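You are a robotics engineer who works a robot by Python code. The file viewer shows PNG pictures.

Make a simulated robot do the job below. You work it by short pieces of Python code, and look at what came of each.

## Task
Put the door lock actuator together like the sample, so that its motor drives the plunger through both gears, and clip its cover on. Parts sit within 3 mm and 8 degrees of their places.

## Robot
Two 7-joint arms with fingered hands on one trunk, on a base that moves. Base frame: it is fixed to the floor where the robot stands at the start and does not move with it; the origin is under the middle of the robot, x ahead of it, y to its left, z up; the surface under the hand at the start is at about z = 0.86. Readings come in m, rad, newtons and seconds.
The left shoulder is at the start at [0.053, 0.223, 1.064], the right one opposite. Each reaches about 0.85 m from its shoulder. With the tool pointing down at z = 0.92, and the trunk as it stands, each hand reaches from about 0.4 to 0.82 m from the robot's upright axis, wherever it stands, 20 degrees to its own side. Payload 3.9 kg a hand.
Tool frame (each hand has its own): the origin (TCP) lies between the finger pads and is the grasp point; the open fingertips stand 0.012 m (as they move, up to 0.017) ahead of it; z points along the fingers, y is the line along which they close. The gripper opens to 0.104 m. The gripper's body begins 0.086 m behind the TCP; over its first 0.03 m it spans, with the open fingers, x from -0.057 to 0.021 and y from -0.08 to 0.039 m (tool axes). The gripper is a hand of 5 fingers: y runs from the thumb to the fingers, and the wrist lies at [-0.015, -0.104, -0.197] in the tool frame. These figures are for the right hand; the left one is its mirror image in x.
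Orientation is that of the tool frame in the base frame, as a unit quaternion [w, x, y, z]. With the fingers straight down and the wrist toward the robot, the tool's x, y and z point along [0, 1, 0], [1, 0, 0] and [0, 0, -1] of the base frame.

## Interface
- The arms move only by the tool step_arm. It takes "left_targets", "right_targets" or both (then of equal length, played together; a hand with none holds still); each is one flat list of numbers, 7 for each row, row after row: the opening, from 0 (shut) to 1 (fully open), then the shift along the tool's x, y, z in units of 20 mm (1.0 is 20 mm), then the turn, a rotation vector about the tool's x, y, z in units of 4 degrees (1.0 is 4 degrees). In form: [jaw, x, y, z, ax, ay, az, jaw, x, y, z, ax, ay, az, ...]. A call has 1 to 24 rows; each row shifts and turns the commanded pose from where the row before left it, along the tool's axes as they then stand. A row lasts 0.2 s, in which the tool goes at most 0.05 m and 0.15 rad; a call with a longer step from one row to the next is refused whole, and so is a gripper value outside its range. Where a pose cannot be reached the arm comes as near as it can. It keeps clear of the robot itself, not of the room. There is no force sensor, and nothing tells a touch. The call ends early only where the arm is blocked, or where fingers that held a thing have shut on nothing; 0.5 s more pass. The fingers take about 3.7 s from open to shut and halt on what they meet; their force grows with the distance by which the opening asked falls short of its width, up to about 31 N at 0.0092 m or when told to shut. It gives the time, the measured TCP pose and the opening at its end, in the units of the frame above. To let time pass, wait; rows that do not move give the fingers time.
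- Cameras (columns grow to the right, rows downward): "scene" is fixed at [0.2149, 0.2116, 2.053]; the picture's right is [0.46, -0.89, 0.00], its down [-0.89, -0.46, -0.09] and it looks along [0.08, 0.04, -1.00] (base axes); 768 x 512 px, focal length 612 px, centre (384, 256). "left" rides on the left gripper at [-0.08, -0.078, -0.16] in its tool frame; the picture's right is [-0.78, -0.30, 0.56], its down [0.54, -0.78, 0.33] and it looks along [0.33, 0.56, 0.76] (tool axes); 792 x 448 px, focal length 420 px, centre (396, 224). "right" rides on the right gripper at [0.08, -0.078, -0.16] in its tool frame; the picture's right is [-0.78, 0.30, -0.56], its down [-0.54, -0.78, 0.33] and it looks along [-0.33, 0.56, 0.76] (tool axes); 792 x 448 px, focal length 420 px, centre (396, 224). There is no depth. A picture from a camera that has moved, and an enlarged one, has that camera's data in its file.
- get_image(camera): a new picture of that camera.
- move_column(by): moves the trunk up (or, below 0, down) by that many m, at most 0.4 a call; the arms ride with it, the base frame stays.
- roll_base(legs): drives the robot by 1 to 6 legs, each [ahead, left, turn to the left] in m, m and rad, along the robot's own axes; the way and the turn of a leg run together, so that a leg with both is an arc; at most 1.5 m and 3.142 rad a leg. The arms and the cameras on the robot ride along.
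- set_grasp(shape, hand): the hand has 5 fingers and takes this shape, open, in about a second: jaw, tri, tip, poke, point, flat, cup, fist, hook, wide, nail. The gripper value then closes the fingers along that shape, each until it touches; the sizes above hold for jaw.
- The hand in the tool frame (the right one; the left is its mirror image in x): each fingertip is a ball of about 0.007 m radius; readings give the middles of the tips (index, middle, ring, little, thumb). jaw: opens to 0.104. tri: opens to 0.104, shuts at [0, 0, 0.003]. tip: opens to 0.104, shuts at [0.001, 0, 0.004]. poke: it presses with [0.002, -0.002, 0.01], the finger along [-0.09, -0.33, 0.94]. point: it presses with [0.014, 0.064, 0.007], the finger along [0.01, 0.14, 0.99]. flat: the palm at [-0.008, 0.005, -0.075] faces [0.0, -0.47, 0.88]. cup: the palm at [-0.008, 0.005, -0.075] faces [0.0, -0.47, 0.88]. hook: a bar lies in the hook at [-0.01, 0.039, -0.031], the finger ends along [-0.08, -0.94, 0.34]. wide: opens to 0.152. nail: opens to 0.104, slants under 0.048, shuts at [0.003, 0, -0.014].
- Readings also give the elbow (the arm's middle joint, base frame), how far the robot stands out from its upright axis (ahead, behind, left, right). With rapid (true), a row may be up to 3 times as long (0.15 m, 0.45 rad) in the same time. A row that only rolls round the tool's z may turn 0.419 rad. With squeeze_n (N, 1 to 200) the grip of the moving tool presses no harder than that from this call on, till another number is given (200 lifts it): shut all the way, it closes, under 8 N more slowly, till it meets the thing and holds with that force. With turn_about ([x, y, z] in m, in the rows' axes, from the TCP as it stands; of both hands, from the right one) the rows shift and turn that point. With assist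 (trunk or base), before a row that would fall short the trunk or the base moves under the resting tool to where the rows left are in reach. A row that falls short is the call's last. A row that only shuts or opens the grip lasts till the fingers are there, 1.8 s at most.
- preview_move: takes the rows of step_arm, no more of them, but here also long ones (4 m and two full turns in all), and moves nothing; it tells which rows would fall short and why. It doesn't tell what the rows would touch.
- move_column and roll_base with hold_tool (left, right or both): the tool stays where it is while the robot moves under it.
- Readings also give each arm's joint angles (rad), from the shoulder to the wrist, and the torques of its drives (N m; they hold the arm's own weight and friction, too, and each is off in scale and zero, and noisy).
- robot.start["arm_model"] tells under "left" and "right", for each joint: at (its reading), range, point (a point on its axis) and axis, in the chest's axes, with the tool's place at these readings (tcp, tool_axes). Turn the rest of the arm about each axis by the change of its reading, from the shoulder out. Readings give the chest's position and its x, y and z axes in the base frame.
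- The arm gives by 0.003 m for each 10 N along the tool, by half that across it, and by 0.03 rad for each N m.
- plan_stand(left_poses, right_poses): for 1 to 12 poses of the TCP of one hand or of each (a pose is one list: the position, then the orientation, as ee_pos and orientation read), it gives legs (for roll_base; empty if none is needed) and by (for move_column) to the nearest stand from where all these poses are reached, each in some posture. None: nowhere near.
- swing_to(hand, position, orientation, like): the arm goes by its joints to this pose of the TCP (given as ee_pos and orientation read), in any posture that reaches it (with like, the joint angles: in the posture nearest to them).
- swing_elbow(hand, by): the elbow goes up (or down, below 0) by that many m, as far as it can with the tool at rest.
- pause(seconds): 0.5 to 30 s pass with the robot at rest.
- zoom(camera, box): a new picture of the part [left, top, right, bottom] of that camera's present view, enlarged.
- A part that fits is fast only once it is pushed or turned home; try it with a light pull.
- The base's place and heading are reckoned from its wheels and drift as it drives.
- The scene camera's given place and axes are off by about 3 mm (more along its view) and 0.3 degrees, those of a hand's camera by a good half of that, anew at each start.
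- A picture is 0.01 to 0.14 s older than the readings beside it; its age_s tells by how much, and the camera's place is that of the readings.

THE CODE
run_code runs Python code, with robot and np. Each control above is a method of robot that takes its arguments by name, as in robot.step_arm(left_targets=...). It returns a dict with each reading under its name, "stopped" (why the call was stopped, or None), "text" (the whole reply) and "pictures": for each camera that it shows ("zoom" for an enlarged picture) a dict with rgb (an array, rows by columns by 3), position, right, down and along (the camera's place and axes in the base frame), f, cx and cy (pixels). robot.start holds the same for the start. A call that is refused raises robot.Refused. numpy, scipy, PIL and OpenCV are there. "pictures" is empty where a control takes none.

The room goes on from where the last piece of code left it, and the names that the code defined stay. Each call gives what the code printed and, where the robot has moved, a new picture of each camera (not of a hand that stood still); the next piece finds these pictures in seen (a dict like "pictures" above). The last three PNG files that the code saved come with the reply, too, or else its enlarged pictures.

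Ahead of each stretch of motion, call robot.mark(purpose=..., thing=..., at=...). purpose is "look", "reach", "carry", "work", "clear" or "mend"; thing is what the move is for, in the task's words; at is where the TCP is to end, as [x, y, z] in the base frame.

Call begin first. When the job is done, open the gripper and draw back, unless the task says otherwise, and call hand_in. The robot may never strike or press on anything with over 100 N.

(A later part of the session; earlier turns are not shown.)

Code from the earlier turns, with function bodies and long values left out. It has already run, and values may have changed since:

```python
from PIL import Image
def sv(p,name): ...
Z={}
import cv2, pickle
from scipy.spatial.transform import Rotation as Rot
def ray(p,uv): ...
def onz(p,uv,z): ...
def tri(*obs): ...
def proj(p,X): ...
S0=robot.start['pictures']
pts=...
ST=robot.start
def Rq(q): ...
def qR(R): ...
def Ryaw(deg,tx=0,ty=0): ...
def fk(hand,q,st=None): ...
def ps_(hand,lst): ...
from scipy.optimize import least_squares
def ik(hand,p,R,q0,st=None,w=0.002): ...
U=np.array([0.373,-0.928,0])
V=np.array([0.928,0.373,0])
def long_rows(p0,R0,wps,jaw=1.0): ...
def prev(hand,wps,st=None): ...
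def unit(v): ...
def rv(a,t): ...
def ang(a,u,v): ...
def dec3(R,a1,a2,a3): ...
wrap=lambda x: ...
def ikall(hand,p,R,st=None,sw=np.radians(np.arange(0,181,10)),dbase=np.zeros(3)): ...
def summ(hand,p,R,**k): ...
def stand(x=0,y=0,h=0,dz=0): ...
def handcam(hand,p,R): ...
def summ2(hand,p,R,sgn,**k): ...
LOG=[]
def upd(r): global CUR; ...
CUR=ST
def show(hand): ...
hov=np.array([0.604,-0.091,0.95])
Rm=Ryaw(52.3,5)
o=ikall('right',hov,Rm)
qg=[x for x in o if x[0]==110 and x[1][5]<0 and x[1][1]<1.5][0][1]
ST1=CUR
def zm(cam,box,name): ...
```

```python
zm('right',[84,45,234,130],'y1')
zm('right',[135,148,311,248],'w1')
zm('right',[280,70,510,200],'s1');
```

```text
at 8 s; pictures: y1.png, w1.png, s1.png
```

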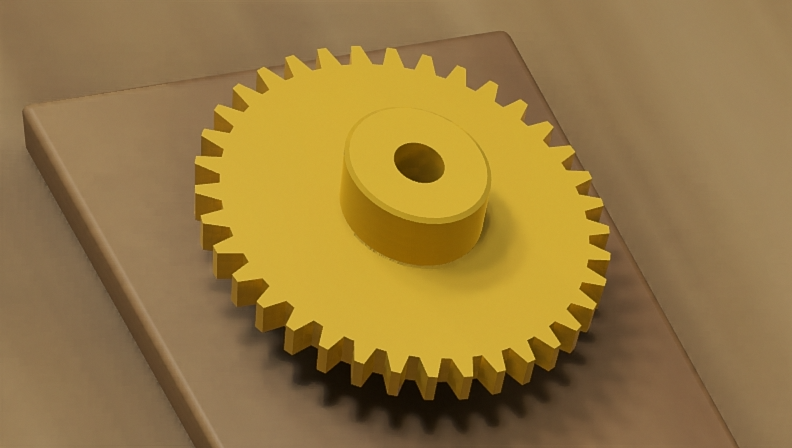

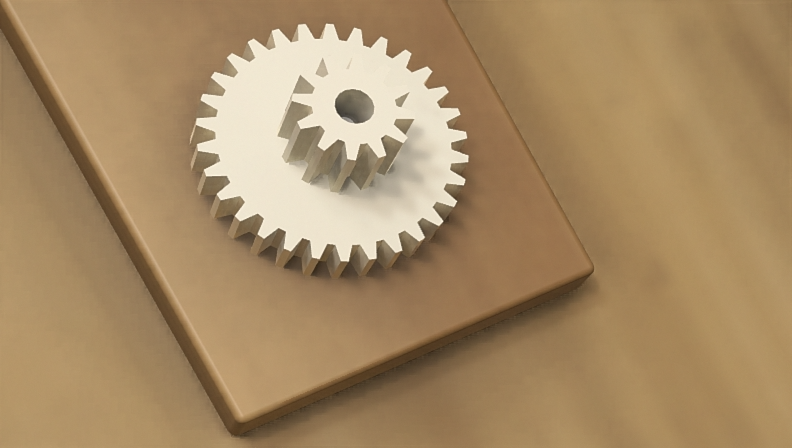

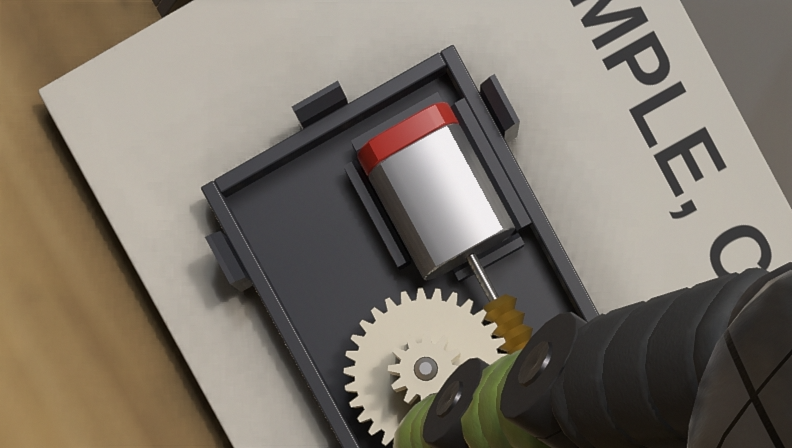

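```python
for k,c in dict(s0a='scene',s0b='right',s0c='right',s0d='scene',s0e='left',s0f='right',cov_s='scene',cov_r='right',cov_l='left',mot_s='scene',hs='scene',ps='scene').items():
    Z[k]['cam']=c;Z[k]['st']=ST
for c in ('scene','left','right'):
    Z['S0'+c]=dict(S0[c],cam=c,st=ST)
Z['R1']=dict(seen['right'],cam='right',st=ST1)
OBS=[]
def ob(pt,**kw):
    for k,uv in kw.items():
        OBS[:]=[o for o in OBS if not(o[0]==k and o[1]==pt)]
        if uv is not None: OBS.append((k,pt,np.array(uv,float)))
for k,v in pts.items(): ob('cov_'+k,cov_s=v[0],cov_r=v[1],cov_l=v[2])
ob('white',s0a=(577,287),s0b=(464,241.5),w1=(354.5,106))
ob('yellow',s0a=(247,247),s0b=(19,217),y1=(419.5,162.5))
ob('m_ff',m1=(423,118),s0c=(232,177),mot_s=(210,236));ob('m_fn',m1=(362,253),s0c=(264,258),mot_s=(243,304))
ob('m_rf',m1=(600,232),s0c=(362,112),mot_s=(324,175));ob('m_rn',m1=(540,357),s0c=(397,196),mot_s=(361,250))
ob('m_sh',m1=(362,192.5),s0c=(236,223),mot_s=(207,276))
ob('s_white',s0d=(329.5,332),s0f=(172,230),s1=(426.5,369))
ob('s_yellow',s0d=(453.5,323),s0f=(342,231));ob('s_eye',s0d=(694,362),s0f=(661.5,307.5))
ob('bTR',s0a=(712,179),s0b=(674,120),w1=(593,268));ob('bBR',s0a=(690,466),s0b=(606,405),w1=(238,422))
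ob('spot',mot_s=(511,107),s0c=(567,42))
ob('h_FL',hs=(175,119),h1=(168,49))
ob('pinW',hs=(424,288),h1b=(-2,306))
CAL={c:np.zeros(6) for c in ('scene','left','right')};PE={}
def pid(p): return (p['cam'],p['st']['t']) if p['cam']!='scene' else None
def corr(p,e=None,pe=None):
    if isinstance(p,str): p=Z[p]
    e=CAL[p['cam']] if e is None else e
    if pe is None: pe=PE.get(pid(p),np.zeros(6))
    e=e+pe
    M=np.stack([p['right'],p['down'],p['along']],1);M2=M@Rot.from_rotvec(e[3:]).as_matrix()
    return dict(position=p['position']+M@e[:3],right=M2[:,0],down=M2[:,1],along=M2[:,2],f=p['f'],cx=p['cx'],cy=p['cy'],rgb=p['rgb'])
def BA(verbose=True):
    global PT
    names=sorted({o[1] for o in OBS});pids=sorted({pid(Z[o[0]]) for o in OBS}-{None})
    X0=np.array([tri(*[(corr(o[0]),o[2]) for o in OBS if o[1]==n])[0] for n in names])
    cams=['scene','left','right'];sg=np.r_[[.003,.003,.005]+[.005]*3,([.0018]*3+[.003]*3)*2,([.0004]*3+[.0015]*3)*len(pids)];n0=len(sg)
    def f(x):
        e=x[:n0]*sg;X=X0+x[n0:].reshape(-1,3)*1e-3;cc={};res=[]
        for k,n,uv in OBS:
            if k not in cc:
                p=Z[k];i=cams.index(p['cam']);j=pids.index(pid(p)) if pid(p) else None
                cc[k]=corr(p,e[6*i:6*i+6],e[18+6*j:24+6*j] if j is not None else np.zeros(6))
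            res.append((proj(cc[k],X[names.index(n)])-uv)/1.2)
        return np.r_[np.concatenate(res),x[:n0]]
    s=least_squares(f,np.zeros(n0+X0.size),loss='soft_l1',f_scale=2)
    e=s.x[:n0]*sg
    for i,c in enumerate(cams): CAL[c]=e[6*i:6*i+6]
    for j,p in enumerate(pids): PE[p]=e[18+6*j:24+6*j]
    PT=dict(zip(names,X0+s.x[n0:].reshape(-1,3)*1e-3))
    r=s.fun[:2*len(OBS)].reshape(-1,2)*1.2
    print('rms',np.sqrt((r**2).mean()),'big',[(o[0],o[1],x.round(1)) for o,x in zip(OBS,r) if np.abs(x).max()>3]);print(CAL)
    if verbose:
        for n in names: print(n,PT[n])
BA()
def crop(name,box,s,out,gain=None,marks=None):
    im=(Z[name] if isinstance(name,str) else name)['rgb'];x0,y0,x1,y1=box
    c=cv2.resize(im[y0:y1,x0:x1],None,fx=s,fy=s,interpolation=cv2.INTER_CUBIC).astype(float)
    if gain: 
        lo,hi=np.percentile(c,[0.5,gain]);c=np.clip((c-lo)/(hi-lo),0,1)**0.8*255
    c=np.ascontiguousarray(c.clip(0,255).astype(np.uint8));st=20 if s>=2.5 else 50
    for x in range(-(-x0//st)*st,x1,st):
        X=int((x-x0)*s);cv2.line(c,(X,0),(X,8),(255,255,0),1);cv2.putText(c,str(x),(X-12,20),0,0.38,(255,255,0))
    for y in range(-(-y0//st)*st,y1,st):
        Y=int((y-y0)*s);cv2.line(c,(0,Y),(8,Y),(255,255,0),1);cv2.putText(c,str(y),(10,Y+4),0,0.38,(255,255,0))
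    for m in marks or []:
        m=(np.atleast_2d(m)-[x0,y0])*s
        if len(m)==1: cv2.drawMarker(c,tuple(int(v) for v in m[0]),(255,0,0),0,9,1)
        else: cv2.polylines(c,[(m*16).astype(np.int32)],False,(0,255,0),1,cv2.LINE_AA,4)
    Image.fromarray(c).save(out+'.png')
crop('hs',(120,85,400,285),4,'a',99)
crop('hs',(340,225,710,430),3,'b',98)
```

```text
rms 0.8780103363472754 big [('s0c', 'm_ff', array([-3.2,  3.9])), ('mot_s', 'm_ff', array([-0.4, -4.4]))]
{'scene': array([0.0009, 0.0005, 0.0028, 0.0014, 0.003 , 0.007 ]), 'left': array([ 0.001 , -0.0025,  0.0012,  0.0003,  0.0013, -0.0024]), 'right': array([ 0.0003,  0.0002, -0.0017,  0.0002, -0.0021, -0.0014])}
bBR [ 0.5361 -0.0387  0.8695]
bTR [ 0.5816 -0.0211  0.87  ]
cov_BR [0.6453 0.0841 0.8864]
cov_BRlow [0.6448 0.0838 0.8634]
cov_TL [0.7218 0.1747 0.8857]
cov_TR [0.7424 0.1233 0.8865]
cov_arrow [0.7155 0.1342 0.8872]
cov_lab_BL [0.6446 0.132  0.8874]
cov_lab_BR [0.6572 0.1005 0.8877]
cov_lab_TL [0.7093 0.1581 0.8876]
cov_lab_TR [0.7222 0.1267 0.8873]
h_FL [ 0.4763 -0.043   0.8789]
m_ff [ 0.599  -0.0793  0.8813]
m_fn [ 0.592  -0.0907  0.8769]
m_rf [ 0.6182 -0.0934  0.8761]
m_rn [ 0.6089 -0.1043  0.8769]
m_sh [ 0.5957 -0.0848  0.8703]
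pinW [ 0.4632 -0.1045  0.8968]
s_eye [ 0.6883 -0.0919  0.9029]
s_white [ 0.6543 -0.0185  0.9167]
s_yellow [ 0.6655 -0.0393  0.9217]
spot [ 0.6473 -0.1203  0.8631]
white [ 0.5494 -0.0051  0.8892]
yellow [0.5295 0.047  0.8938]
at 8 s; pictures: a.png, b.png
```

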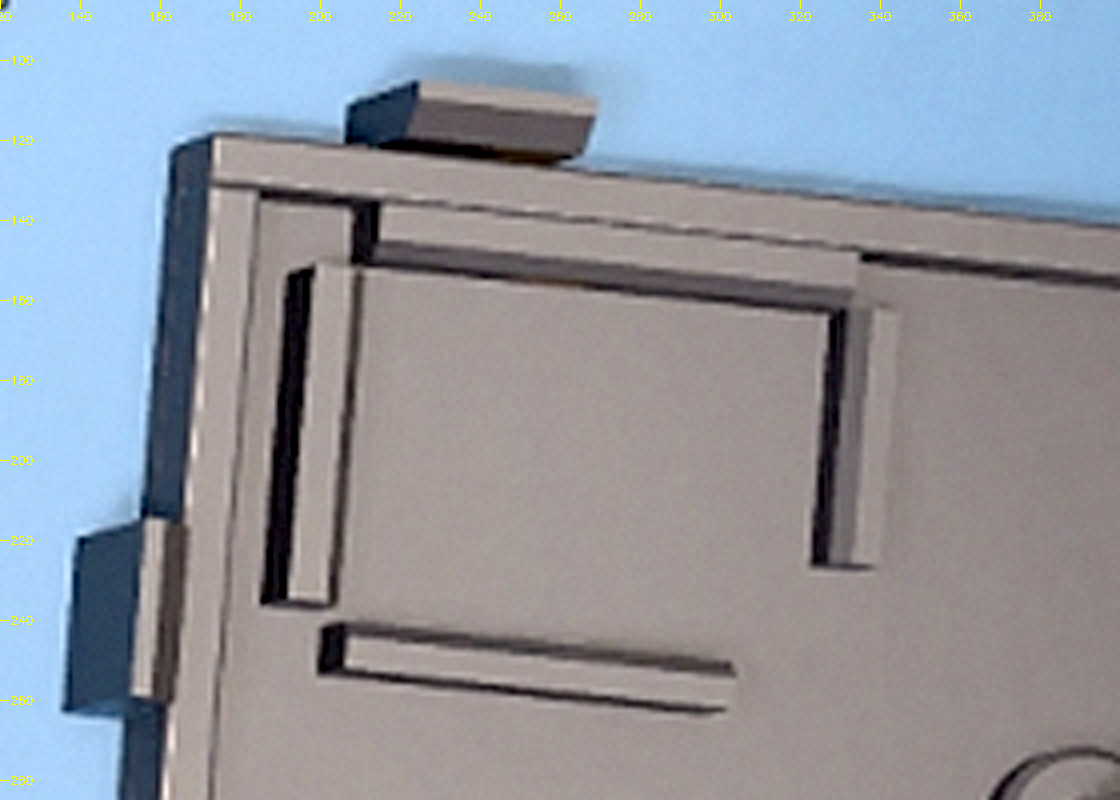

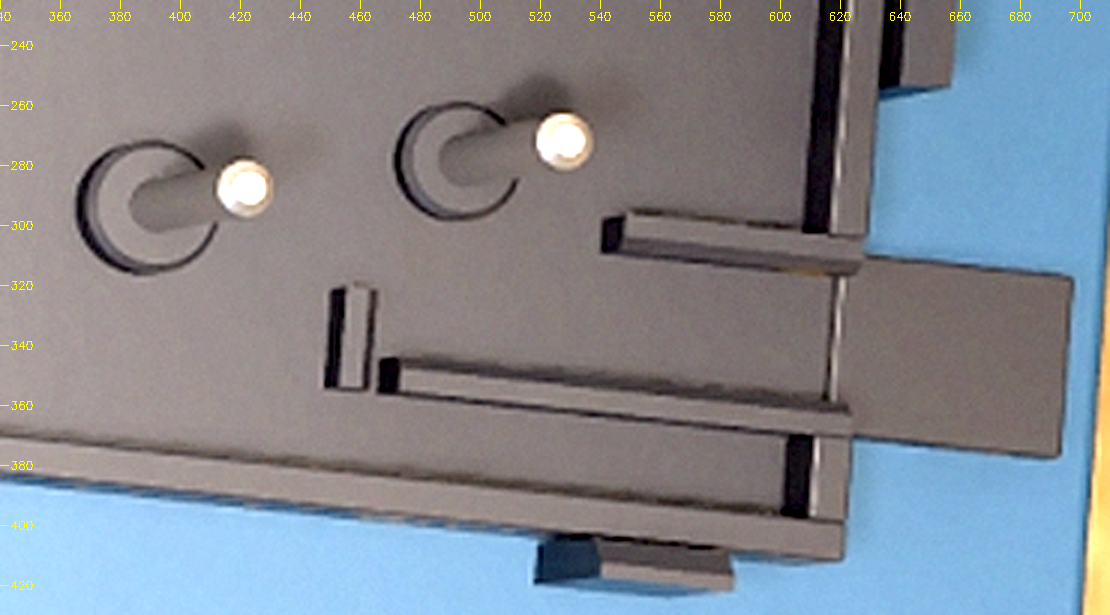

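```python
ob('m_ff',m1=None,s0c=None,mot_s=None)
ob('h_FL',hs=(173.5,118.5));ob('pinW',hs=(421.5,287.5))
for n,a,b in [('clA',(225,105),(238,99)),('clB',(269.5,109.5),(281,173)),('clC',(269,114),(270,178)),('clD',(224.5,110.5),(228,103)),
 ('frA',(338,162),(273,356)),('frB',(344,162.5),(279,366)),('frC',(340,226),(133,436)),('frD',(334,226),(125,426)),('rrA',(198.5,151),(127,124)),('rrB',(208,151.5),(134,138)),('faA',(214.5,145),(159,141)),('faB',(333,156.5),(274,338))]:
    ob('h_'+n,hs=a,h1=b)
BA()
def tb(X): X=np.array(X);return np.stack([X@U,X@V,X[...,2]],-1)
H=corr('hs')
cn=np.array([onz(H,uv,PT['h_FL'][2]) for uv in [(173.5,118.5),(638,167),(621,411),(154.5,364.5)]]);print(cn)
d=cn[1]-cn[0]+cn[2]-cn[3];print(np.degrees(np.arctan2(d[1],d[0])),np.linalg.norm(d)/2,np.linalg.norm(cn[0]-cn[3]))
HU=unit(d);HV=np.cross([0,0,1],HU);HO=cn.mean(0)
def hc(X): X=np.array(X)-HO;return np.round(1000*np.stack([X@HU,X@HV,X[...,2]],-1),1)
for n in PT:
    if n[:2]=='h_' or n[:3]=='pin': print(n,hc(PT[n]))
for n,uv,dz in [('inner rib',(206,245),-2),('inner rib',(304,254),-2),('inner rib',(303,261),-2),('pinY',(528,272),18),('stop',(463,321),-3),('stop',(461,354),-3),('near rib',(473,348),-2),('near rib',(623,363),-2),('far rib',(548,305),-2),('far rib',(627,312),-2),('tongue',(697,318),-6),('tongue',(693,377),-6)]:
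    print(n,hc(onz(H,uv,HO[2]+dz/1000)))
M=corr('m1')
P=np.array([onz(M,uv,0.8772) for uv in [(423,118),(362,253),(600,232),(540,357),(635,250),(579,377)]]);print(P)
d=(P[0]+P[1]-P[4]-P[5])/2;print(np.degrees(np.arctan2(d[1],d[0])),np.linalg.norm(d),(P[0]+P[1]+P[4]+P[5])/4,np.linalg.norm(P[2]-P[3]))
```

```text
rms 0.5436961094529085 big []
{'scene': array([0.0013, 0.0002, 0.0027, 0.0011, 0.0028, 0.007 ]), 'left': array([ 0.0011, -0.0026,  0.0012,  0.0003,  0.0014, -0.0025]), 'right': array([ 0.0002, -0.    , -0.0017, -0.0001, -0.0018, -0.0018])}
bBR [ 0.5361 -0.0387  0.8698]
bTR [ 0.5816 -0.0211  0.8703]
cov_BR [0.6453 0.084  0.8865]
cov_BRlow [0.6448 0.0837 0.8636]
cov_TL [0.7217 0.1745 0.8858]
cov_TR [0.7424 0.1232 0.8866]
cov_arrow [0.7154 0.1341 0.8874]
cov_lab_BL [0.6446 0.1319 0.8876]
cov_lab_BR [0.6572 0.1004 0.8879]
cov_lab_TL [0.7092 0.1579 0.8877]
cov_lab_TR [0.7221 0.1265 0.8875]
h_FL [ 0.4764 -0.0429  0.8785]
h_clA [ 0.4831 -0.0508  0.8839]
h_clB [ 0.4867 -0.0602  0.8838]
h_clC [ 0.4857 -0.0606  0.8837]
h_clD [ 0.4821 -0.0511  0.8838]
h_faA [ 0.4751 -0.0538  0.8782]
h_faB [ 0.4848 -0.0789  0.8781]
h_frA [ 0.4846 -0.0808  0.8765]
h_frB [ 0.4851 -0.0821  0.8765]
h_frC [ 0.4716 -0.0871  0.8772]
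h_frD [ 0.471  -0.0858  0.8774]
h_rrA [ 0.4723 -0.0513  0.8779]
h_rrB [ 0.473  -0.0532  0.8785]
m_fn [ 0.5919 -0.0907  0.8774]
m_rf [ 0.6181 -0.0933  0.8765]
m_rn [ 0.6088 -0.1043  0.8774]
m_sh [ 0.5956 -0.0848  0.8708]
pinW [ 0.4632 -0.1044  0.8961]
s_eye [ 0.6881 -0.0918  0.9036]
s_white [ 0.6542 -0.0186  0.917 ]
s_yellow [ 0.6654 -0.0394  0.9222]
spot [ 0.6474 -0.1205  0.8629]
white [ 0.5494 -0.0052  0.8895]
yellow [0.5295 0.0468 0.8939]
[[ 0.4764 -0.0429  0.8785]
 [ 0.5138 -0.1411  0.8785]
 [ 0.4622 -0.161   0.8785]
 [ 0.4242 -0.063   0.8785]]
-68.96426946723803 0.1050992585045186 0.05584214841944179
h_FL [-52.6  27.9   0. ]
h_clA [-42.8  31.4   5.4]
h_clB [-32.7  31.4   5.2]
h_clC [-32.7  30.3   5.2]
h_clD [-42.8  30.3   5.2]
h_faA [-42.8  22.9  -0.3]
h_faB [-16.   22.9  -0.4]
h_frA [-14.2  22.   -2. ]
h_frB [-12.8  22.   -2.1]
h_frC [-13.    7.7  -1.3]
h_frD [-14.4   7.5  -1.2]
h_rrA [-46.2  21.1  -0.7]
h_rrB [-44.2  21.1   0. ]
pinW [ 0.1 -6.4 17.6]
inner rib [-42.5   0.3  -2. ]
inner rib [-20.3   0.6  -2. ]
inner rib [-20.4  -1.   -2. ]
pinY [23.2 -0.5 18. ]
stop [ 16.8 -10.8  -3. ]
stop [ 16.9 -18.3  -3. ]
near rib [ 19.1 -16.7  -2. ]
near rib [ 53.  -16.7  -2. ]
far rib [35.3 -5.3 -2. ]
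far rib [53.1 -5.1 -2. ]
tongue [70.4 -4.4 -6. ]
tongue [ 70.4 -17.8  -6. ]
[[ 0.6007 -0.0788  0.8772]
 [ 0.5922 -0.0907  0.8772]
 [ 0.6178 -0.0933  0.8772]
 [ 0.6089 -0.1043  0.8772]
 [ 0.6214 -0.0959  0.8772]
 [ 0.6127 -0.1071  0.8772]]
140.9448647764578 0.026531253288342747 [ 0.6067 -0.0931  0.8772] 0.01411993887899471
at 8 s; pictures: none, as the robot has not moved
```

```python
from scipy.interpolate import PchipInterpolator
from scipy.spatial.transform import RotationSpline, Slerp
JAW={'left':1.0,'right':1.0}
def pose(hand): return np.array(CUR[hand+'_ee_pos'],float),Rq(CUR[hand+'_orientation'])
def path(p0,R0,wps,v=0.03,w=0.11,nmin=1):
    P=np.array([p0]+[x[0] for x in wps],float);Rs=Rot.from_matrix(np.array([R0]+[x[1] for x in wps]))
    seg=np.maximum(np.linalg.norm(np.diff(P,axis=0),axis=1)/v,(Rs[:-1].inv()*Rs[1:]).magnitude()/w)+1e-6
    T=np.r_[0,np.cumsum(seg)];n=max(nmin,int(np.ceil(T[-1]+(1.5 if T[-1]>2 else 0))))
    k=np.arange(n);sp=np.minimum(1,np.minimum((k+1)/2.5,(n-k)/2.5));s=np.clip(np.cumsum(sp)/sp.sum()*T[-1],0,T[-1])
    return list(zip(PchipInterpolator(T,P)(s),Slerp(T,Rs)(s).as_matrix()))
def mkrows(p0,R0,pl,jaws):
    rows=[]
    for (p,R),j in zip(pl,jaws):
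        rows.append([float(j)]+(R0.T@(p-p0)/0.02).tolist()+(np.degrees(Rot.from_matrix(R0.T@R).as_rotvec())/4).tolist());p0,R0=p,R
    return rows
def go(hand,wps,jaw=None,v=0.03,w=0.11,nmin=1,dry=False,**kw):
    p0,R0=pose(hand);j0=JAW[hand];j1=j0 if jaw is None else jaw
    nj=int(np.ceil(abs(j1-j0)/0.055))
    pl=path(p0,R0,wps,v,w,max(nmin,nj));n=len(pl)
    rows=mkrows(p0,R0,pl,[j0+(j1-j0)*min(1,(i+1)/max(nj,1)) for i in range(n)])
    if dry:
        if n>24:
            idx=np.unique(np.linspace(0,n-1,24).round().astype(int));rows=mkrows(p0,R0,[pl[i] for i in idx],[j1]*len(idx))
        print(n,'rows;',robot.preview_move(**{hand+'_targets':sum(rows,[])})['text']);return pl
    for i in range(0,n,24):
        r=upd(robot.step_arm(**{hand+'_targets':sum(rows[i:i+24],[])},**kw));JAW[hand]=rows[min(i+23,n-1)][0]
        if r['stopped']: print('STOPPED',r['stopped']);break
    show(hand);return r
def shift(hand,d,n=1,jaw=None,**kw):
    p0,R0=pose(hand);j=JAW[hand] if jaw is None else jaw
    r=upd(robot.step_arm(**{hand+'_targets':([float(j)]+(R0.T@np.array(d)/0.02/n).tolist()+[0,0,0])*n},**kw));JAW[hand]=j;show(hand);return r
def grip(hand,jaw,n=1,**kw): return shift(hand,[0,0,0],n,jaw,**kw)
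def tips(hand):
    p,R=pose(hand);return p+np.array(CUR[hand+'_fingertips'])@R.T
ZT=0.8625
md=np.array([np.cos(np.radians(141.2)),np.sin(np.radians(141.2)),0]);MC=np.array([0.6065,-0.0932,0.870])
Rm=Ryaw(51.2,5)
gp=MC+0.0025*md+[0,0,0.006]-Rm@[0,0,0.006];print(gp)
go('right',[(gp+[0,0,0.022],Rm)],jaw=0.31);print(tips('right'))
zm('right',[300,235,476,335],'m2');
```

```text
[ 0.6049 -0.0912  0.882 ]
t 11.0 stopped None right [0.606, -0.0901, 0.9029] yaw 51.06 z [-0.0601 -0.0741 -0.9954] w 0.0333 
 q [2.005, 0.52, -1.892, 1.372, 1.915, -0.901, -0.122] elbow [0.337, -0.3698, 1.1409] 
 tq [17.65, -0.41, 7.22, -2.45, 0.01, 0.72, -0.07] 
 tips [[0.0091, 0.0237, 0.0037], [-0.0086, 0.0231, 0.0041], [-0.0259, -0.0064, -0.0553], [-0.0356, -0.0084, -0.0625], [-0.0004, -0.0262, 0.0031]] chest [0.0156, 0.0001, 1.0706]
[[ 0.6135 -0.0663  0.897 ]
 [ 0.6269 -0.0779  0.8966]
 [ 0.6255 -0.1072  0.9586]
 [ 0.6322 -0.1143  0.9659]
 [ 0.5897 -0.1109  0.9023]]
at 11 s; pictures: scene, right, m2.png
```

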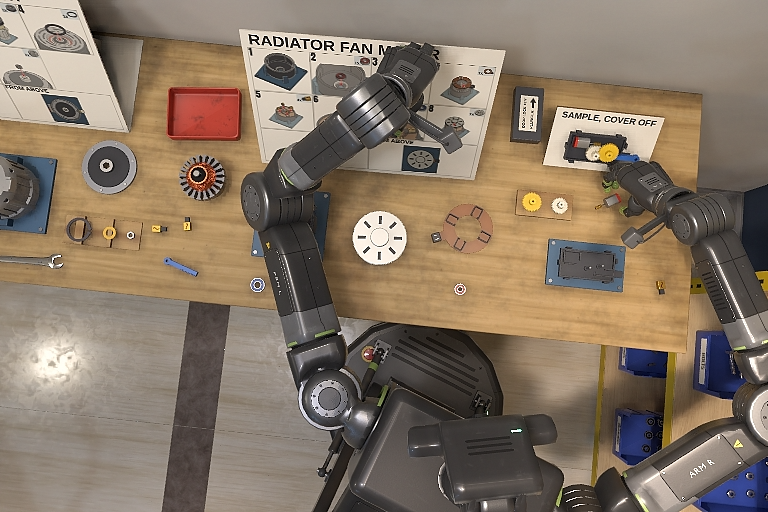

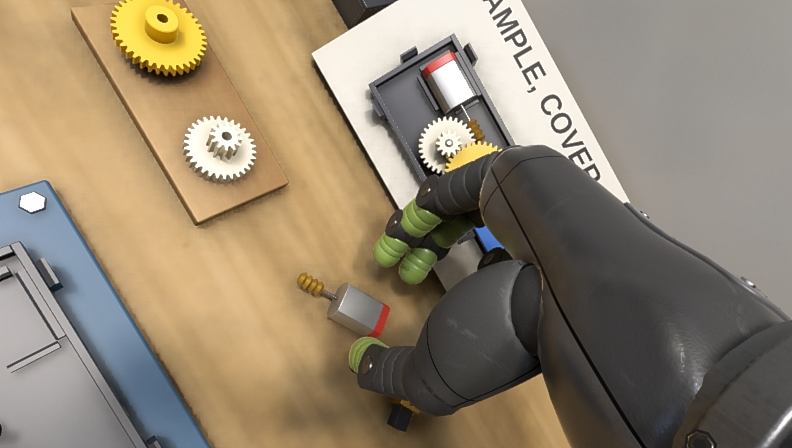

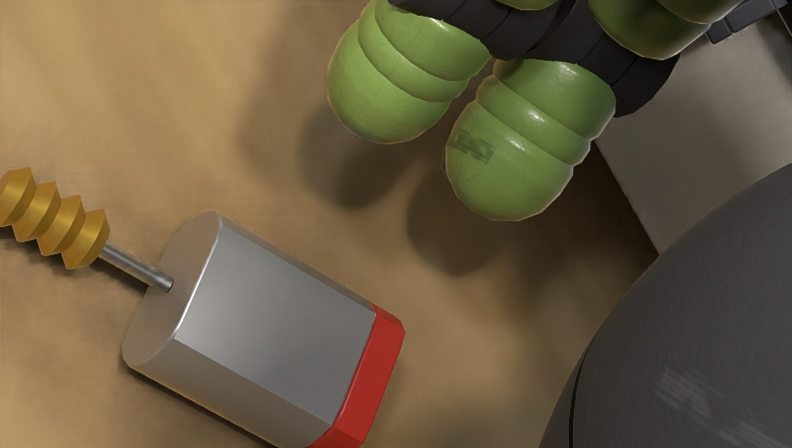

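```python
Z['R2']=dict(seen['right'],cam='right',st=CUR)
M=corr('m2')
print([ (n,proj(M,PT[n]).round(1)) for n in ('m_sh','m_fn','m_rf','m_rn')])
print([(n,proj(corr('R2'),PT[n]).round(1)) for n in ('white','yellow','bTR','bBR','h_FL')])
def circ(C,r,n=(0,0,1),k=48):
    n=unit(n);a=unit(np.cross(n,[0.3,0.9,0.1]));b=np.cross(n,a);t=np.linspace(0,2*np.pi,k)[:,None]
    return np.array(C)+r*(np.cos(t)*a+np.sin(t)*b)
def ball(p,C,r): return proj(p,circ(C,r,C-p['position']))
T=tips('right')
crop('m2',(0,0,792,448),1.3,'a',marks=[ball(M,T[0],0.007),ball(M,T[1],0.007)]+[proj(M,PT[n]) for n in ('m_sh','m_fn','m_rf','m_rn')])
zm('right',[300,300,476,400],'m2b');M=corr('m2b')
crop('m2b',(0,0,792,448),1.3,'m2b',marks=[ball(M,T[4],0.007)])
Rh=Ryaw(201.0,5)
CR=HO+HU*-0.0292+HV*0.0116
go('right',[(gp,Rm),(gp+[0,0,0.05],Rm),((0.55,-0.085,0.94),Ryaw(110,5)),(CR+[0,0,0.045],Rh),(CR+[0,0,0.012],Rh)],dry=True);
```

```text
[('m_sh', array([168.1, 274. ])), ('m_fn', array([172.9, 326.3])), ('m_rf', array([375.2, 304.6])), ('m_rn', array([330.4, 416.2]))]
[('white', array([225.6, 132.6])), ('yellow', array([160.6,  13.9])), ('bTR', array([288.4, 179.2])), ('bBR', array([197. , 219.5])), ('h_FL', array([ 17.4, 238.5]))]
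29 rows; every row is in reach
right fingertips at the last pose, as now bent (base frame): [[0.451, -0.088, 0.884], [0.445, -0.072, 0.884], [0.462, -0.048, 0.946], [0.458, -0.037, 0.953], [0.493, -0.062, 0.89]]
at 11 s; pictures: scene, a.png, m2b.png
```

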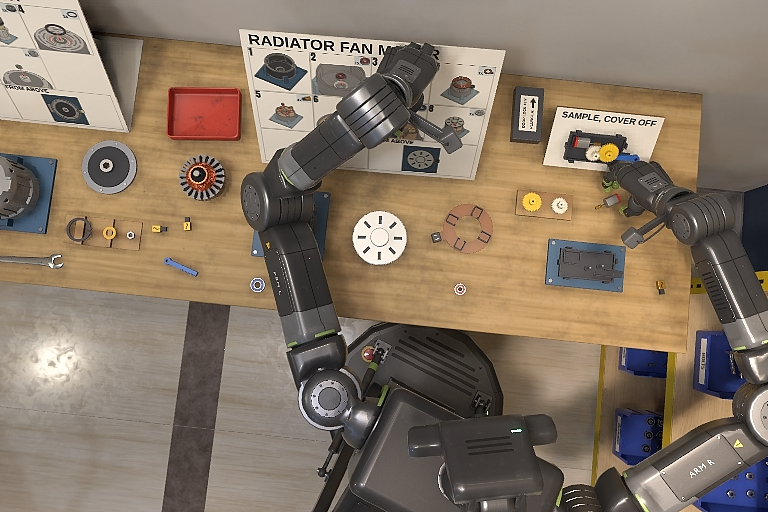

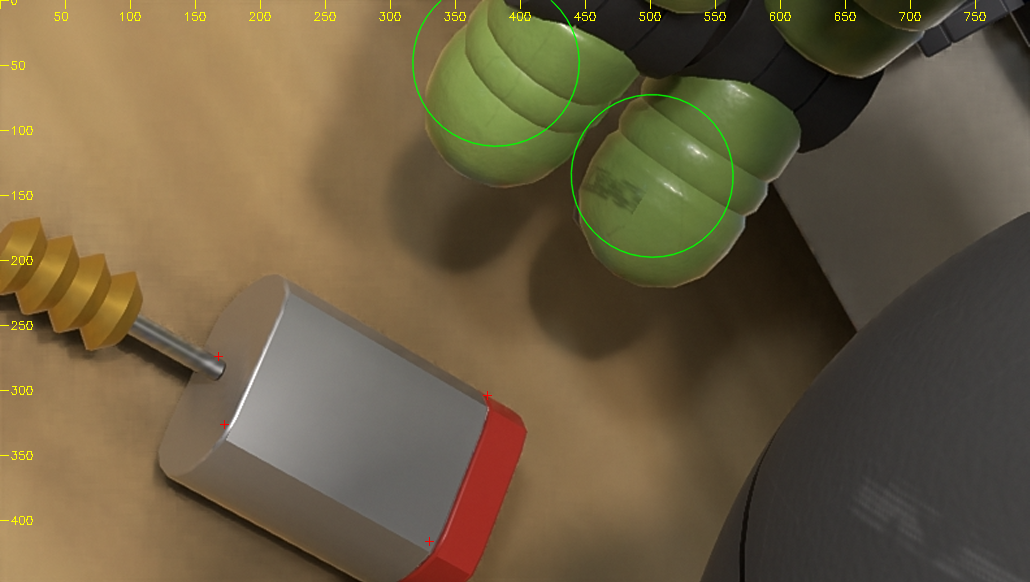

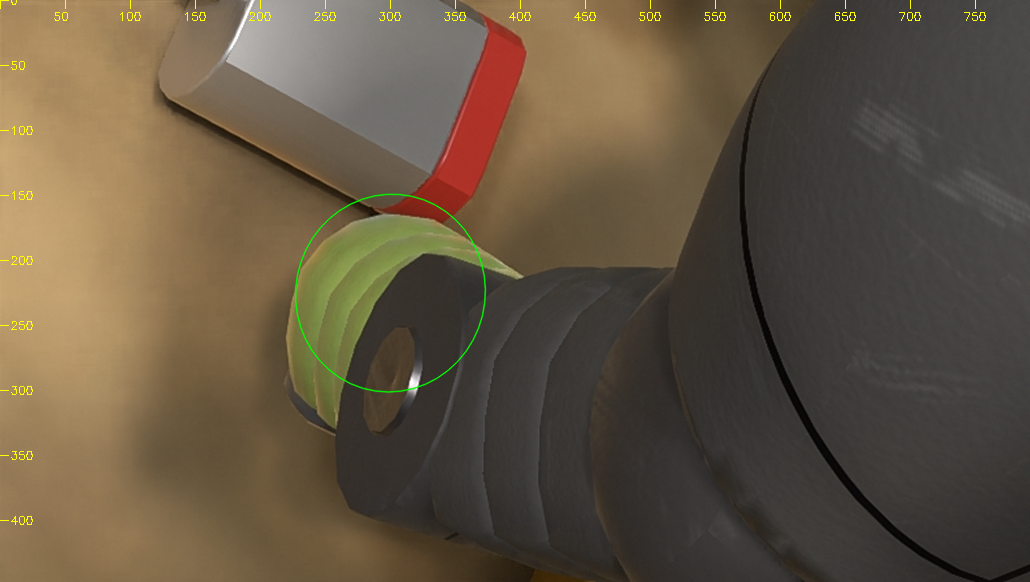

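```python
TOBS=[]
def tob(name,i,uv): TOBS.append((name,i,np.array(uv,float)))
tob('m2',0,(388,80));tob('m2',1,(507,160));tob('m2b',4,(299,240))
ob('m_sh',m2=(167,285));ob('m_fn',m2=(174,338));ob('m_rf',m2=(375.5,313));ob('m_rn',m2=(331,425))
OW={'R2':0.5}
ob('white',R2=(226.5,135.7));ob('yellow',R2=(162.5,18));ob('h_FL',R2=(20,241.5))
from scipy.sparse import lil_matrix
def BA(verbose=True):
    global PT
    cnt={}
    for o in OBS: cnt[o[1]]=cnt.get(o[1],0)+1
    O=[o for o in OBS if cnt[o[1]]>1]
    names=sorted({o[1] for o in O});pids=sorted({pid(Z[o[0]]) for o in O}-{None})
    X0=np.array([tri(*[(corr(o[0]),o[2]) for o in O if o[1]==n])[0] for n in names])
    cams=['scene','left','right'];sg=np.r_[[.003,.003,.005]+[.005]*3,([.0018]*3+[.003]*3)*2,([.0005]*3+[.002]*3)*len(pids)];n0=len(sg)
    def f(x):
        e=x[:n0]*sg;X=X0+x[n0:].reshape(-1,3)*1e-3;cc={};res=[]
        for k,n,uv in O:
            if k not in cc:
                p=Z[k];i=cams.index(p['cam']);j=pids.index(pid(p)) if pid(p) else None
                cc[k]=corr(p,e[6*i:6*i+6],e[18+6*j:24+6*j] if j is not None else np.zeros(6))
            res.append((proj(cc[k],X[names.index(n)])-uv)/OW.get(k,1.2))
        for k,i,uv in TOBS:
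            p=Z[k];h=p['cam'];ci=cams.index(h);c=corr(p,e[6*ci:6*ci+6],np.zeros(6));st=p['st']
            T=np.array(st[h+'_ee_pos'])+Rq(st[h+'_orientation'])@st[h+'_fingertips'][i]
            res.append((proj(c,T)-uv)/(0.001*p['f']/0.2))
        return np.r_[np.concatenate(res),x[:n0]]
    s=least_squares(f,np.zeros(n0+X0.size),loss='soft_l1',f_scale=2)
    e=s.x[:n0]*sg
    for i,c in enumerate(cams): CAL[c]=e[6*i:6*i+6]
    for j,p in enumerate(pids): PE[p]=e[18+6*j:24+6*j]
    PT=dict(zip(names,X0+s.x[n0:].reshape(-1,3)*1e-3))
    r=s.fun[:2*len(O)].reshape(-1,2)*1.2
    print('rms',np.sqrt((r**2).mean()),'big',[(o[0],o[1],x.round(1)) for o,x in zip(O,r) if np.abs(x).max()>3],'tips',s.fun[2*len(O):-n0].round(1));print(CAL);print({k:(v*1000).round(1) for k,v in PE.items()})
    if verbose:
        for n in (names if verbose is True else verbose): print(n,PT[n])
BA(['m_sh','m_fn','m_rf','m_rn','spot','h_FL','pinW','white','yellow'])
```

```text
rms 0.5565799642002681 big [] tips [-0.4 -1.5 -0.3 -0.8  0.4  0.4]
{'scene': array([ 0.0004, -0.0003,  0.0006,  0.0011,  0.002 ,  0.0062]), 'left': array([ 0.0001, -0.0018,  0.0015, -0.0003,  0.0003, -0.0025]), 'right': array([ 0.    , -0.0019, -0.0018,  0.0003, -0.0024, -0.0026])}
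{('left', 0.0): array([ 0. , -0.1,  0.1, -0.1,  0.1, -1.1]), ('right', 0.0): array([ 0. ,  0.2, -0.5, -1.6, -1.5, -0.6]), ('right', 7.7): array([-0. ,  0.4,  0.8, -0.8,  0.6, -0.1]), ('right', 11.0): array([ 0.1, -0.3, -0.3,  1.3,  0.1, -0.3])}
m_sh [ 0.5962 -0.0835  0.8695]
m_fn [ 0.5925 -0.0894  0.8765]
m_rf [ 0.6186 -0.0919  0.8759]
m_rn [ 0.6094 -0.103   0.8767]
spot [ 0.6481 -0.1192  0.862 ]
h_FL [ 0.4766 -0.0415  0.878 ]
pinW [ 0.4634 -0.1031  0.8958]
white [ 0.5497 -0.0037  0.8889]
yellow [0.5298 0.0484 0.8933]
at 11 s; pictures: none, as the robot has not moved
```

```python
ZT=0.8615
MC=np.array([0.607,-0.0919,0.869])
gp=MC+0.002*md+[0,0,0.0055]-Rm@[0,-0.0005,0.0036];print(gp)
go('right',[(gp,Rm)],nmin=4);print(tips('right'))
zm('right',[310,250,486,350],'m3');
```

```text
[ 0.606 -0.09   0.878]
t 12.3 stopped None right [0.6033, -0.0914, 0.8771] yaw 51.06 z [-0.0543 -0.0698 -0.9961] w 0.0331 
 q [1.963, 0.529, -1.901, 1.391, 1.874, -0.852, -0.11] elbow [0.3371, -0.3721, 1.1303] 
 tq [17.87, 0.01, 7.06, -1.71, -0.12, 0.77, -0.12] 
 tips [[0.0091, 0.0237, 0.0037], [-0.0092, 0.023, 0.0046], [-0.0241, -0.0069, -0.0563], [-0.0356, -0.0084, -0.0625], [0.0006, -0.0253, 0.0033]] chest [0.0156, 0.0001, 1.0706]
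[[ 0.6109 -0.0676  0.8713]
 [ 0.6246 -0.0797  0.8705]
 [ 0.6208 -0.108   0.9338]
 [ 0.6291 -0.1159  0.9402]
 [ 0.5868 -0.1109  0.876 ]]
at 12 s; pictures: scene, right, m3.png
```

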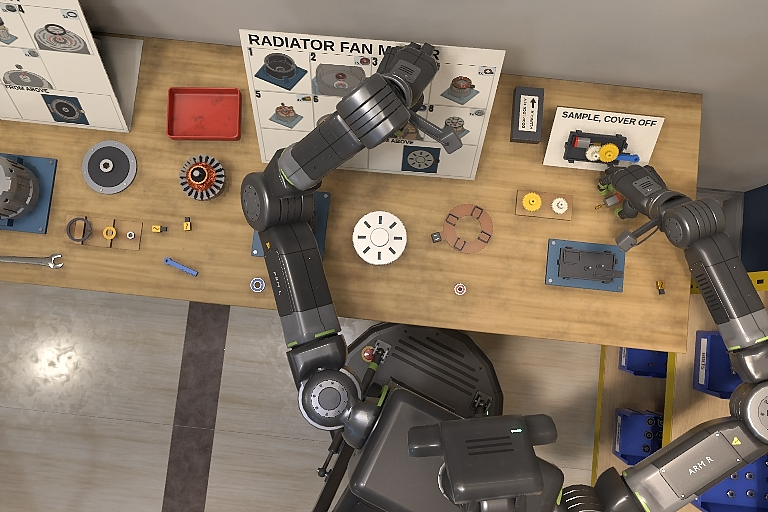

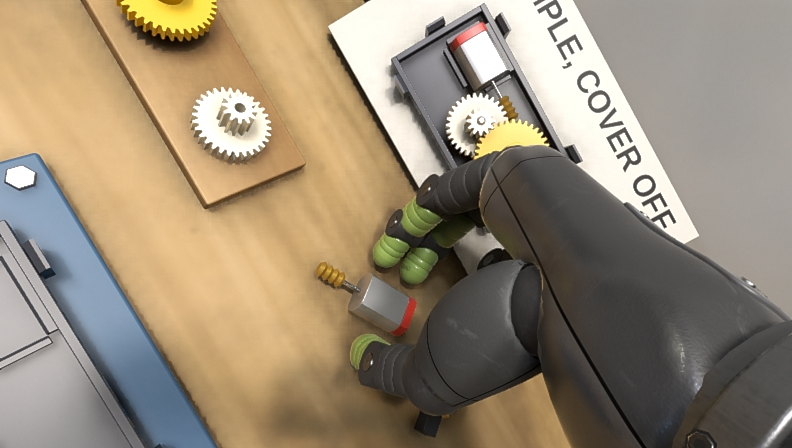

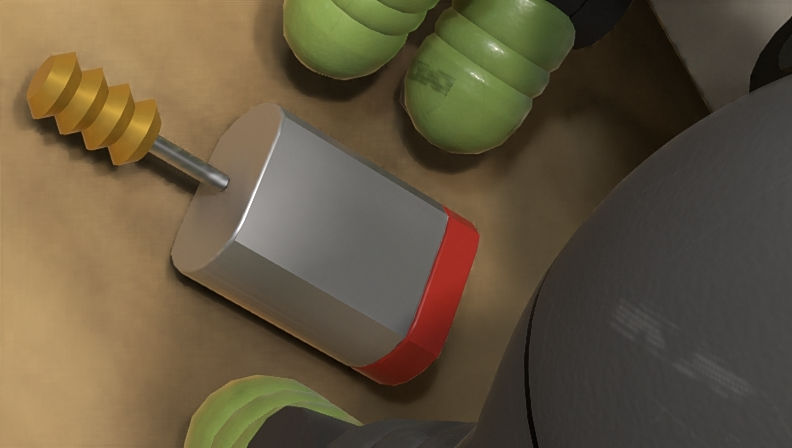

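```python
Z['R3']=dict(seen['right'],cam='right',st=CUR);OW['R3']=0.5
M=corr('m3')
print([ (n,proj(M,PT[n]).round(1)) for n in ('m_sh','m_fn','m_rf','m_rn')])
print([(n,proj(corr('R3'),PT[n]).round(1)) for n in ('white','bTR','bBR','h_FL','s_white')])
ob('m_sh',m3=(223,183));ob('m_fn',m3=(234.5,240));ob('m_rf',m3=(447.5,215));ob('m_rn',m3=(406.5,336))
ob('white',R3=(240,107.5));ob('s_white',R3=(481.3,120))
BA(['m_sh','m_fn','m_rf','m_rn','spot','h_FL','pinW','white','yellow'])
```

```text
[('m_sh', array([233.9, 179.9])), ('m_fn', array([245.6, 235.5])), ('m_rf', array([457.7, 212.7])), ('m_rn', array([414. , 334.1]))]
[('white', array([242.7, 107.1])), ('bTR', array([308.4, 162.4])), ('bBR', array([210.6, 203.9])), ('h_FL', array([  9.5, 219.9])), ('s_white', array([483.7, 119.9]))]
rms 0.5674651716437795 big [] tips [-0.5 -1.6 -0.4 -0.9  0.4  0.4]
{'scene': array([ 0.0004, -0.0003,  0.0001,  0.0007,  0.0017,  0.0061]), 'left': array([ 0.0002, -0.0017,  0.0015, -0.0005,  0.0003, -0.0024]), 'right': array([ 0.0001, -0.0019, -0.0016,  0.0001, -0.0028, -0.0025])}
{('left', 0.0): array([ 0. , -0.1,  0.1, -0.2,  0.1, -1. ]), ('right', 0.0): array([ 0. ,  0.2, -0.5, -1.7, -1.6, -1. ]), ('right', 7.7): array([-0.2,  0.4,  0.7, -1. , -0.1, -0.3]), ('right', 11.0): array([-0.1, -0.3, -0.4,  1.1, -0.6, -0.5]), ('right', 12.3): array([ 0.4, -0.1,  0.1,  0.2,  1.5,  0.8])}
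m_sh [ 0.5961 -0.0836  0.869 ]
m_fn [ 0.5924 -0.0896  0.8758]
m_rf [ 0.6185 -0.092   0.8754]
m_rn [ 0.609  -0.103   0.8768]
spot [ 0.6479 -0.1192  0.8617]
h_FL [ 0.4763 -0.0416  0.8777]
pinW [ 0.4631 -0.1032  0.8955]
white [ 0.5495 -0.0038  0.8886]
yellow [0.5296 0.0484 0.893 ]
at 12 s; pictures: none, as the robot has not moved
```

```python
CMD={'right':(np.array([0.6043,-0.0914,0.8775]),Ryaw(51.1,5.1)),'left':pose('left')}
def send(hand,rows,**kw):
    r=upd(robot.step_arm(**{hand+'_targets':[float(x) for x in sum(rows,[])]},**kw))
    p,R=CMD[hand]
    for w in rows:
        p=p+R@np.array(w[1:4])*0.02;R=R@Rot.from_rotvec(np.radians(4*np.array(w[4:]))).as_matrix()
    CMD[hand]=(p,R);JAW[hand]=rows[-1][0]
    if r['stopped']: print('STOPPED',r['stopped']);CMD[hand]=pose(hand)
    CUR['cmd']=dict(CMD)
    return r
def show(hand):
    p,R=pose(hand);pc,Rc=CMD[hand]
    print('t',CUR['t'],hand,p,'cmd',pc,'err mm',((p-pc)*1000).round(1),'rot mrad',(1000*Rot.from_matrix(R@Rc.T).as_rotvec()).round(0),'w',CUR[hand+'_width'],'\n q',CUR[hand+'_joint angles'],'elbow',CUR[hand+'_elbow'],'\n tq',CUR[hand+'_joint torques'],'\n tips',CUR[hand+'_fingertips'],'chest',CUR['chest position'])
def go(hand,wps,jaw=None,v=0.03,w=0.11,nmin=1,dry=False,**kw):
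    p0,R0=CMD[hand];j0=JAW[hand];j1=j0 if jaw is None else jaw
    nj=int(np.ceil(abs(j1-j0)/0.055))
    pl=path(p0,R0,wps,v,w,max(nmin,nj));n=len(pl)
    rows=mkrows(p0,R0,pl,[j0+(j1-j0)*min(1,(i+1)/max(nj,1)) for i in range(n)])
    if dry:
        if n>24:
            idx=np.unique(np.linspace(0,n-1,24).round().astype(int));rows=mkrows(p0,R0,[pl[i] for i in idx],[j1]*len(idx))
        print(n,'rows;',robot.preview_move(**{hand+'_targets':sum(rows,[])})['text']);return pl
    for i in range(0,n,24):
        r=send(hand,rows[i:i+24],**kw)
        if r['stopped']: break
    show(hand);return r
def shift(hand,d,n=1,jaw=None,**kw):
    p0,R0=CMD[hand];j=JAW[hand] if jaw is None else jaw
    r=send(hand,[[float(j)]+(R0.T@np.array(d)/0.02/n).tolist()+[0,0,0]]*n,**kw);show(hand);return r
send('right',[[0.26,0,0.08,-0.055,0,0,0],[0,0,0,0,0,0,0]],squeeze_n=14);show('right')
zm('right',[310,250,486,350],'m4');
```

```text
t 14.1 right [ 0.6067 -0.0905  0.8789] cmd [ 0.6054 -0.0901  0.8785] err mm [ 1.3 -0.4  0.4] rot mrad [-1. -2. -1.] w 0.0104 
 q [1.963, 0.524, -1.897, 1.381, 1.878, -0.857, -0.115] elbow [0.3401, -0.372, 1.1288] 
 tq [16.81, -1.02, 7.4, -2.62, 0.07, 0.5, -0.25] 
 tips [[0.0091, 0.0116, 0.0035], [-0.0074, 0.0119, 0.0045], [-0.0254, -0.0066, -0.0578], [-0.0365, -0.0078, -0.0635], [0.0003, -0.0141, 0.0026]] chest [0.0152, 0.0001, 1.0706]
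at 14 s; pictures: scene, right, m4.png
```

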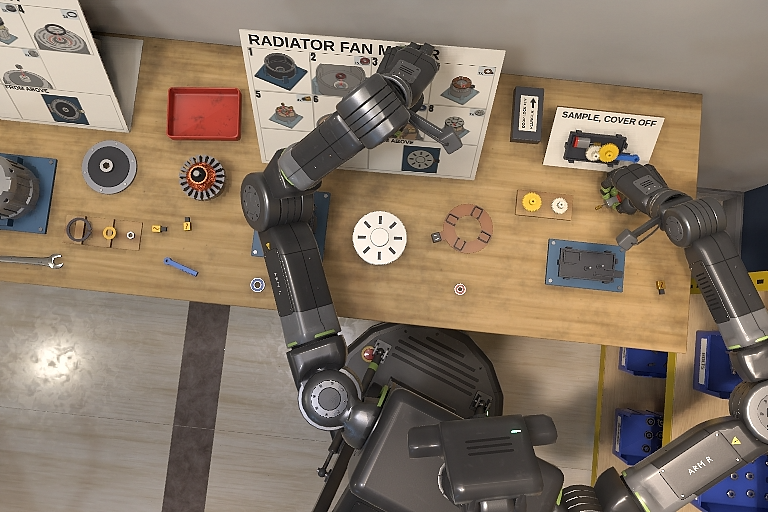

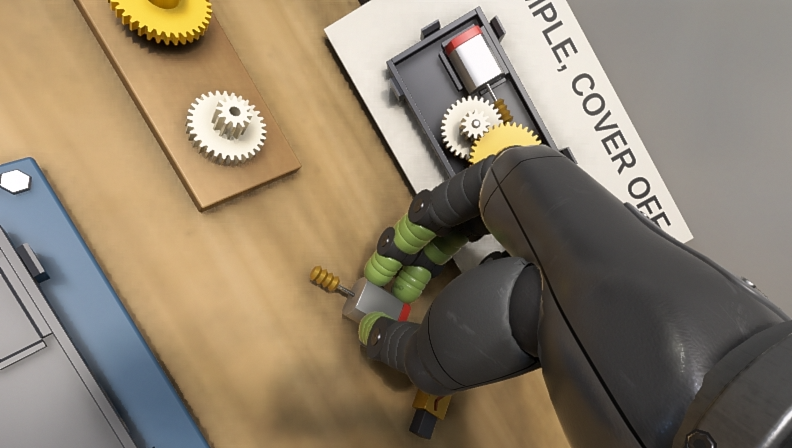

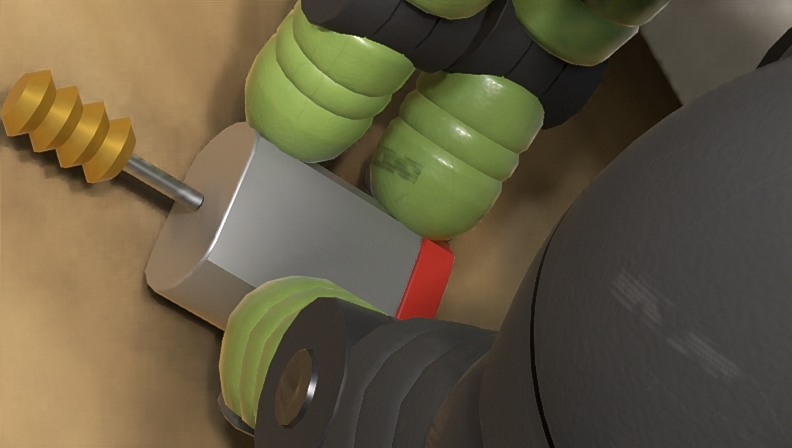

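```python
Z['R4']=dict(seen['right'],cam='right',st=CUR);OW['R4']=0.5
def lk(a,b,uv,guess=None,win=21):
    A=cv2.cvtColor(Z[a]['rgb'],cv2.COLOR_RGB2GRAY).astype(float);B=cv2.cvtColor(Z[b]['rgb'],cv2.COLOR_RGB2GRAY).astype(float)
    B=np.clip(B*np.median(A)/np.median(B),0,255)
    uv=np.array(uv,np.float32).reshape(-1,1,2);g=uv.copy() if guess is None else np.array(guess,np.float32).reshape(-1,1,2)
    o,s,e=cv2.calcOpticalFlowPyrLK(A.astype(np.uint8),B.astype(np.uint8),uv,g,winSize=(win,win),maxLevel=2,flags=cv2.OPTFLOW_USE_INITIAL_FLOW)
    return o.reshape(-1,2).astype(float)
def pnp(name,X,uv,sp=0.003,sr=0.005,spx=0.4):
    sg=np.array([sp]*3+[sr]*3)
    s=least_squares(lambda x:np.r_[((proj(corr(name,None,x*sg),X)-uv)/spx).ravel(),x],np.zeros(6),loss='soft_l1')
    return s.x*sg,s.fun[:-6].reshape(-1,2)*spx
def toolpose(name,pe=None):
    p=Z[name];h=p['cam'];a=corr(name,None,np.zeros(6));b=corr(name,None,pe)
    Ma=np.stack([a['right'],a['down'],a['along']],1);Mb=np.stack([b['right'],b['down'],b['along']],1);D=Mb@Ma.T
    return b['position']+D@(np.array(p['st'][h+'_ee_pos'])-a['position']),D@Rq(p['st'][h+'_orientation'])
uv3=[(240,107.5),(481.3,120),(20,177),(48,340),(304,164),(207,205),(330,26),(392,61),(485,6),(190,38),(42,262),(574,154),(696,237)]
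zz=[0.8886,0.916,0.872,0.877,0.869,0.869,0.87,0.89,0.92,0.885,0.88,0.92,0.945]
X=np.array([onz(corr('R3'),u,z) for u,z in zip(uv3,zz)])
pe,res=pnp('R4',X,lk('R3','R4',uv3));print(res.round(2).tolist());PE[pid(Z['R4'])]=pe
a,b=toolpose('R3'),toolpose('R4');print(a[0],b[0],Rot.from_matrix(b[1]@a[1].T).as_rotvec())
M=corr('m4');print([ (n,proj(M,PT[n]).round(1)) for n in ('m_sh','m_fn','m_rf','m_rn')])
zm('scene',[582,172,654,220],'a');
```

```text
[[0.13, -0.02], [-0.01, -0.07], [0.02, -0.03], [-0.03, 0.09], [-0.04, 0.0], [-0.04, 0.06], [0.03, 0.03], [-0.12, 0.06], [0.03, -0.06], [-0.05, 0.01], [0.1, -0.08], [-0.13, -0.55], [0.07, 0.53]]
[ 0.6039 -0.0914  0.8774] [ 0.6073 -0.0914  0.8785] [-0.0007 -0.0011 -0.0006]
[('m_sh', array([202.1, 194.1])), ('m_fn', array([212.5, 250.5])), ('m_rf', array([426.4, 225.8])), ('m_rn', array([383.3, 347.1]))]
at 14 s; pictures: a.png
```

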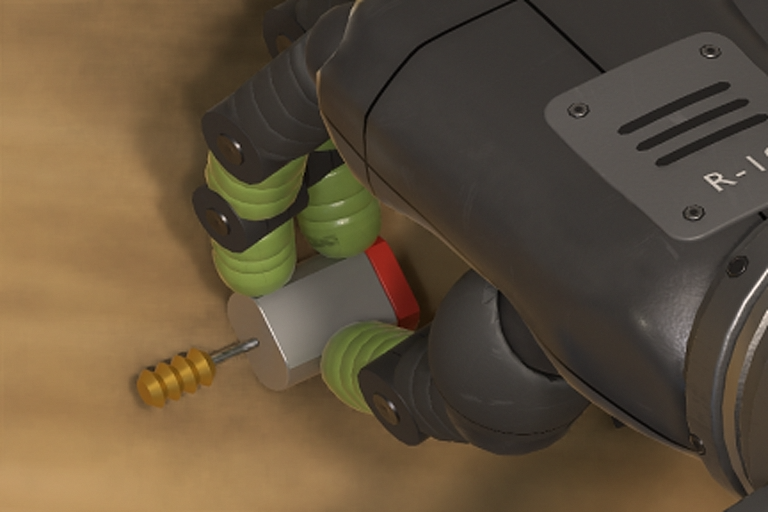

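```python
Z['m4s']=Z['a'];A=corr('m4s');M=corr('m4')
for n,a,b in [('index',(254,256),(313,96)),('middle',(340,218),(437,175)),('thumb',(364,367),(298,355)),('shaft',(255,343),(197,200)),('fn',(289,366),(209,259))]:
    X,e=tri((A,a),(M,b));print(n,X,e,((X-MC)@np.stack([md,np.cross(md,[0,0,1]),[0,0,1]],1)*1000).round(1))
print(((tips('right')-MC)@np.stack([md,np.cross(md,[0,0,1]),[0,0,1]],1)*1000).round(1))
```

```text
index [ 0.6082 -0.0759  0.8748] [np.float64(0.19), np.float64(0.19)] [ 9.1 13.2  5.8]
middle [ 0.6215 -0.0869  0.875 ] [np.float64(0.11), np.float64(0.11)] [-8.2 13.   6. ]
thumb [ 0.597  -0.1012  0.88  ] [np.float64(0.18), np.float64(0.18)] [  2.  -13.5  11. ]
shaft [ 0.5953 -0.0841  0.8693] [np.float64(0.06), np.float64(0.06)] [14.  -1.3  0.3]
fn [ 0.5927 -0.0903  0.8741] [np.float64(0.02), np.float64(0.02)] [12.1 -7.7  5.1]
[[ 10.2  12.2   5.4]
 [ -6.3  12.3   4.4]
 [-24.2  -0.6  68.1]
 [-35.3  -1.3  73.9]
 [  1.4 -13.4   8.6]]
at 14 s; pictures: none, as the robot has not moved
```

```python
CR=HO+HU*-0.0292+HV*0.0116+[0,0.0013,-0.0008]
robot.mark(purpose='carry',thing='motor',at=[float(CR[0]),float(CR[1]),0.889])
shift('right',[0,0,0.012],3)
zm('right',[310,250,486,350],'m5');
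```

```text
STOPPED stopped in row 3 (right hand): the held thing left the tool; the commanded pose is now the measured one
t 15.4 right [ 0.6058 -0.0915  0.8905] cmd [ 0.6058 -0.0915  0.8905] err mm [0. 0. 0.] rot mrad [0. 0. 0.] w 0.0002 
 q [1.99, 0.522, -1.906, 1.379, 1.902, -0.867, -0.12] elbow [0.3361, -0.3696, 1.1371] 
 tq [17.63, -1.17, 8.03, -2.55, 0.01, 0.73, -0.04] 
 tips [[0.0083, 0.0049, 0.0043], [-0.0083, 0.0042, 0.0041], [-0.0253, -0.0069, -0.0552], [-0.036, -0.0087, -0.062], [-0.0002, -0.0056, 0.0033]] chest [0.0154, 0.0001, 1.0709]
at 15 s; pictures: scene, right, m5.png
```

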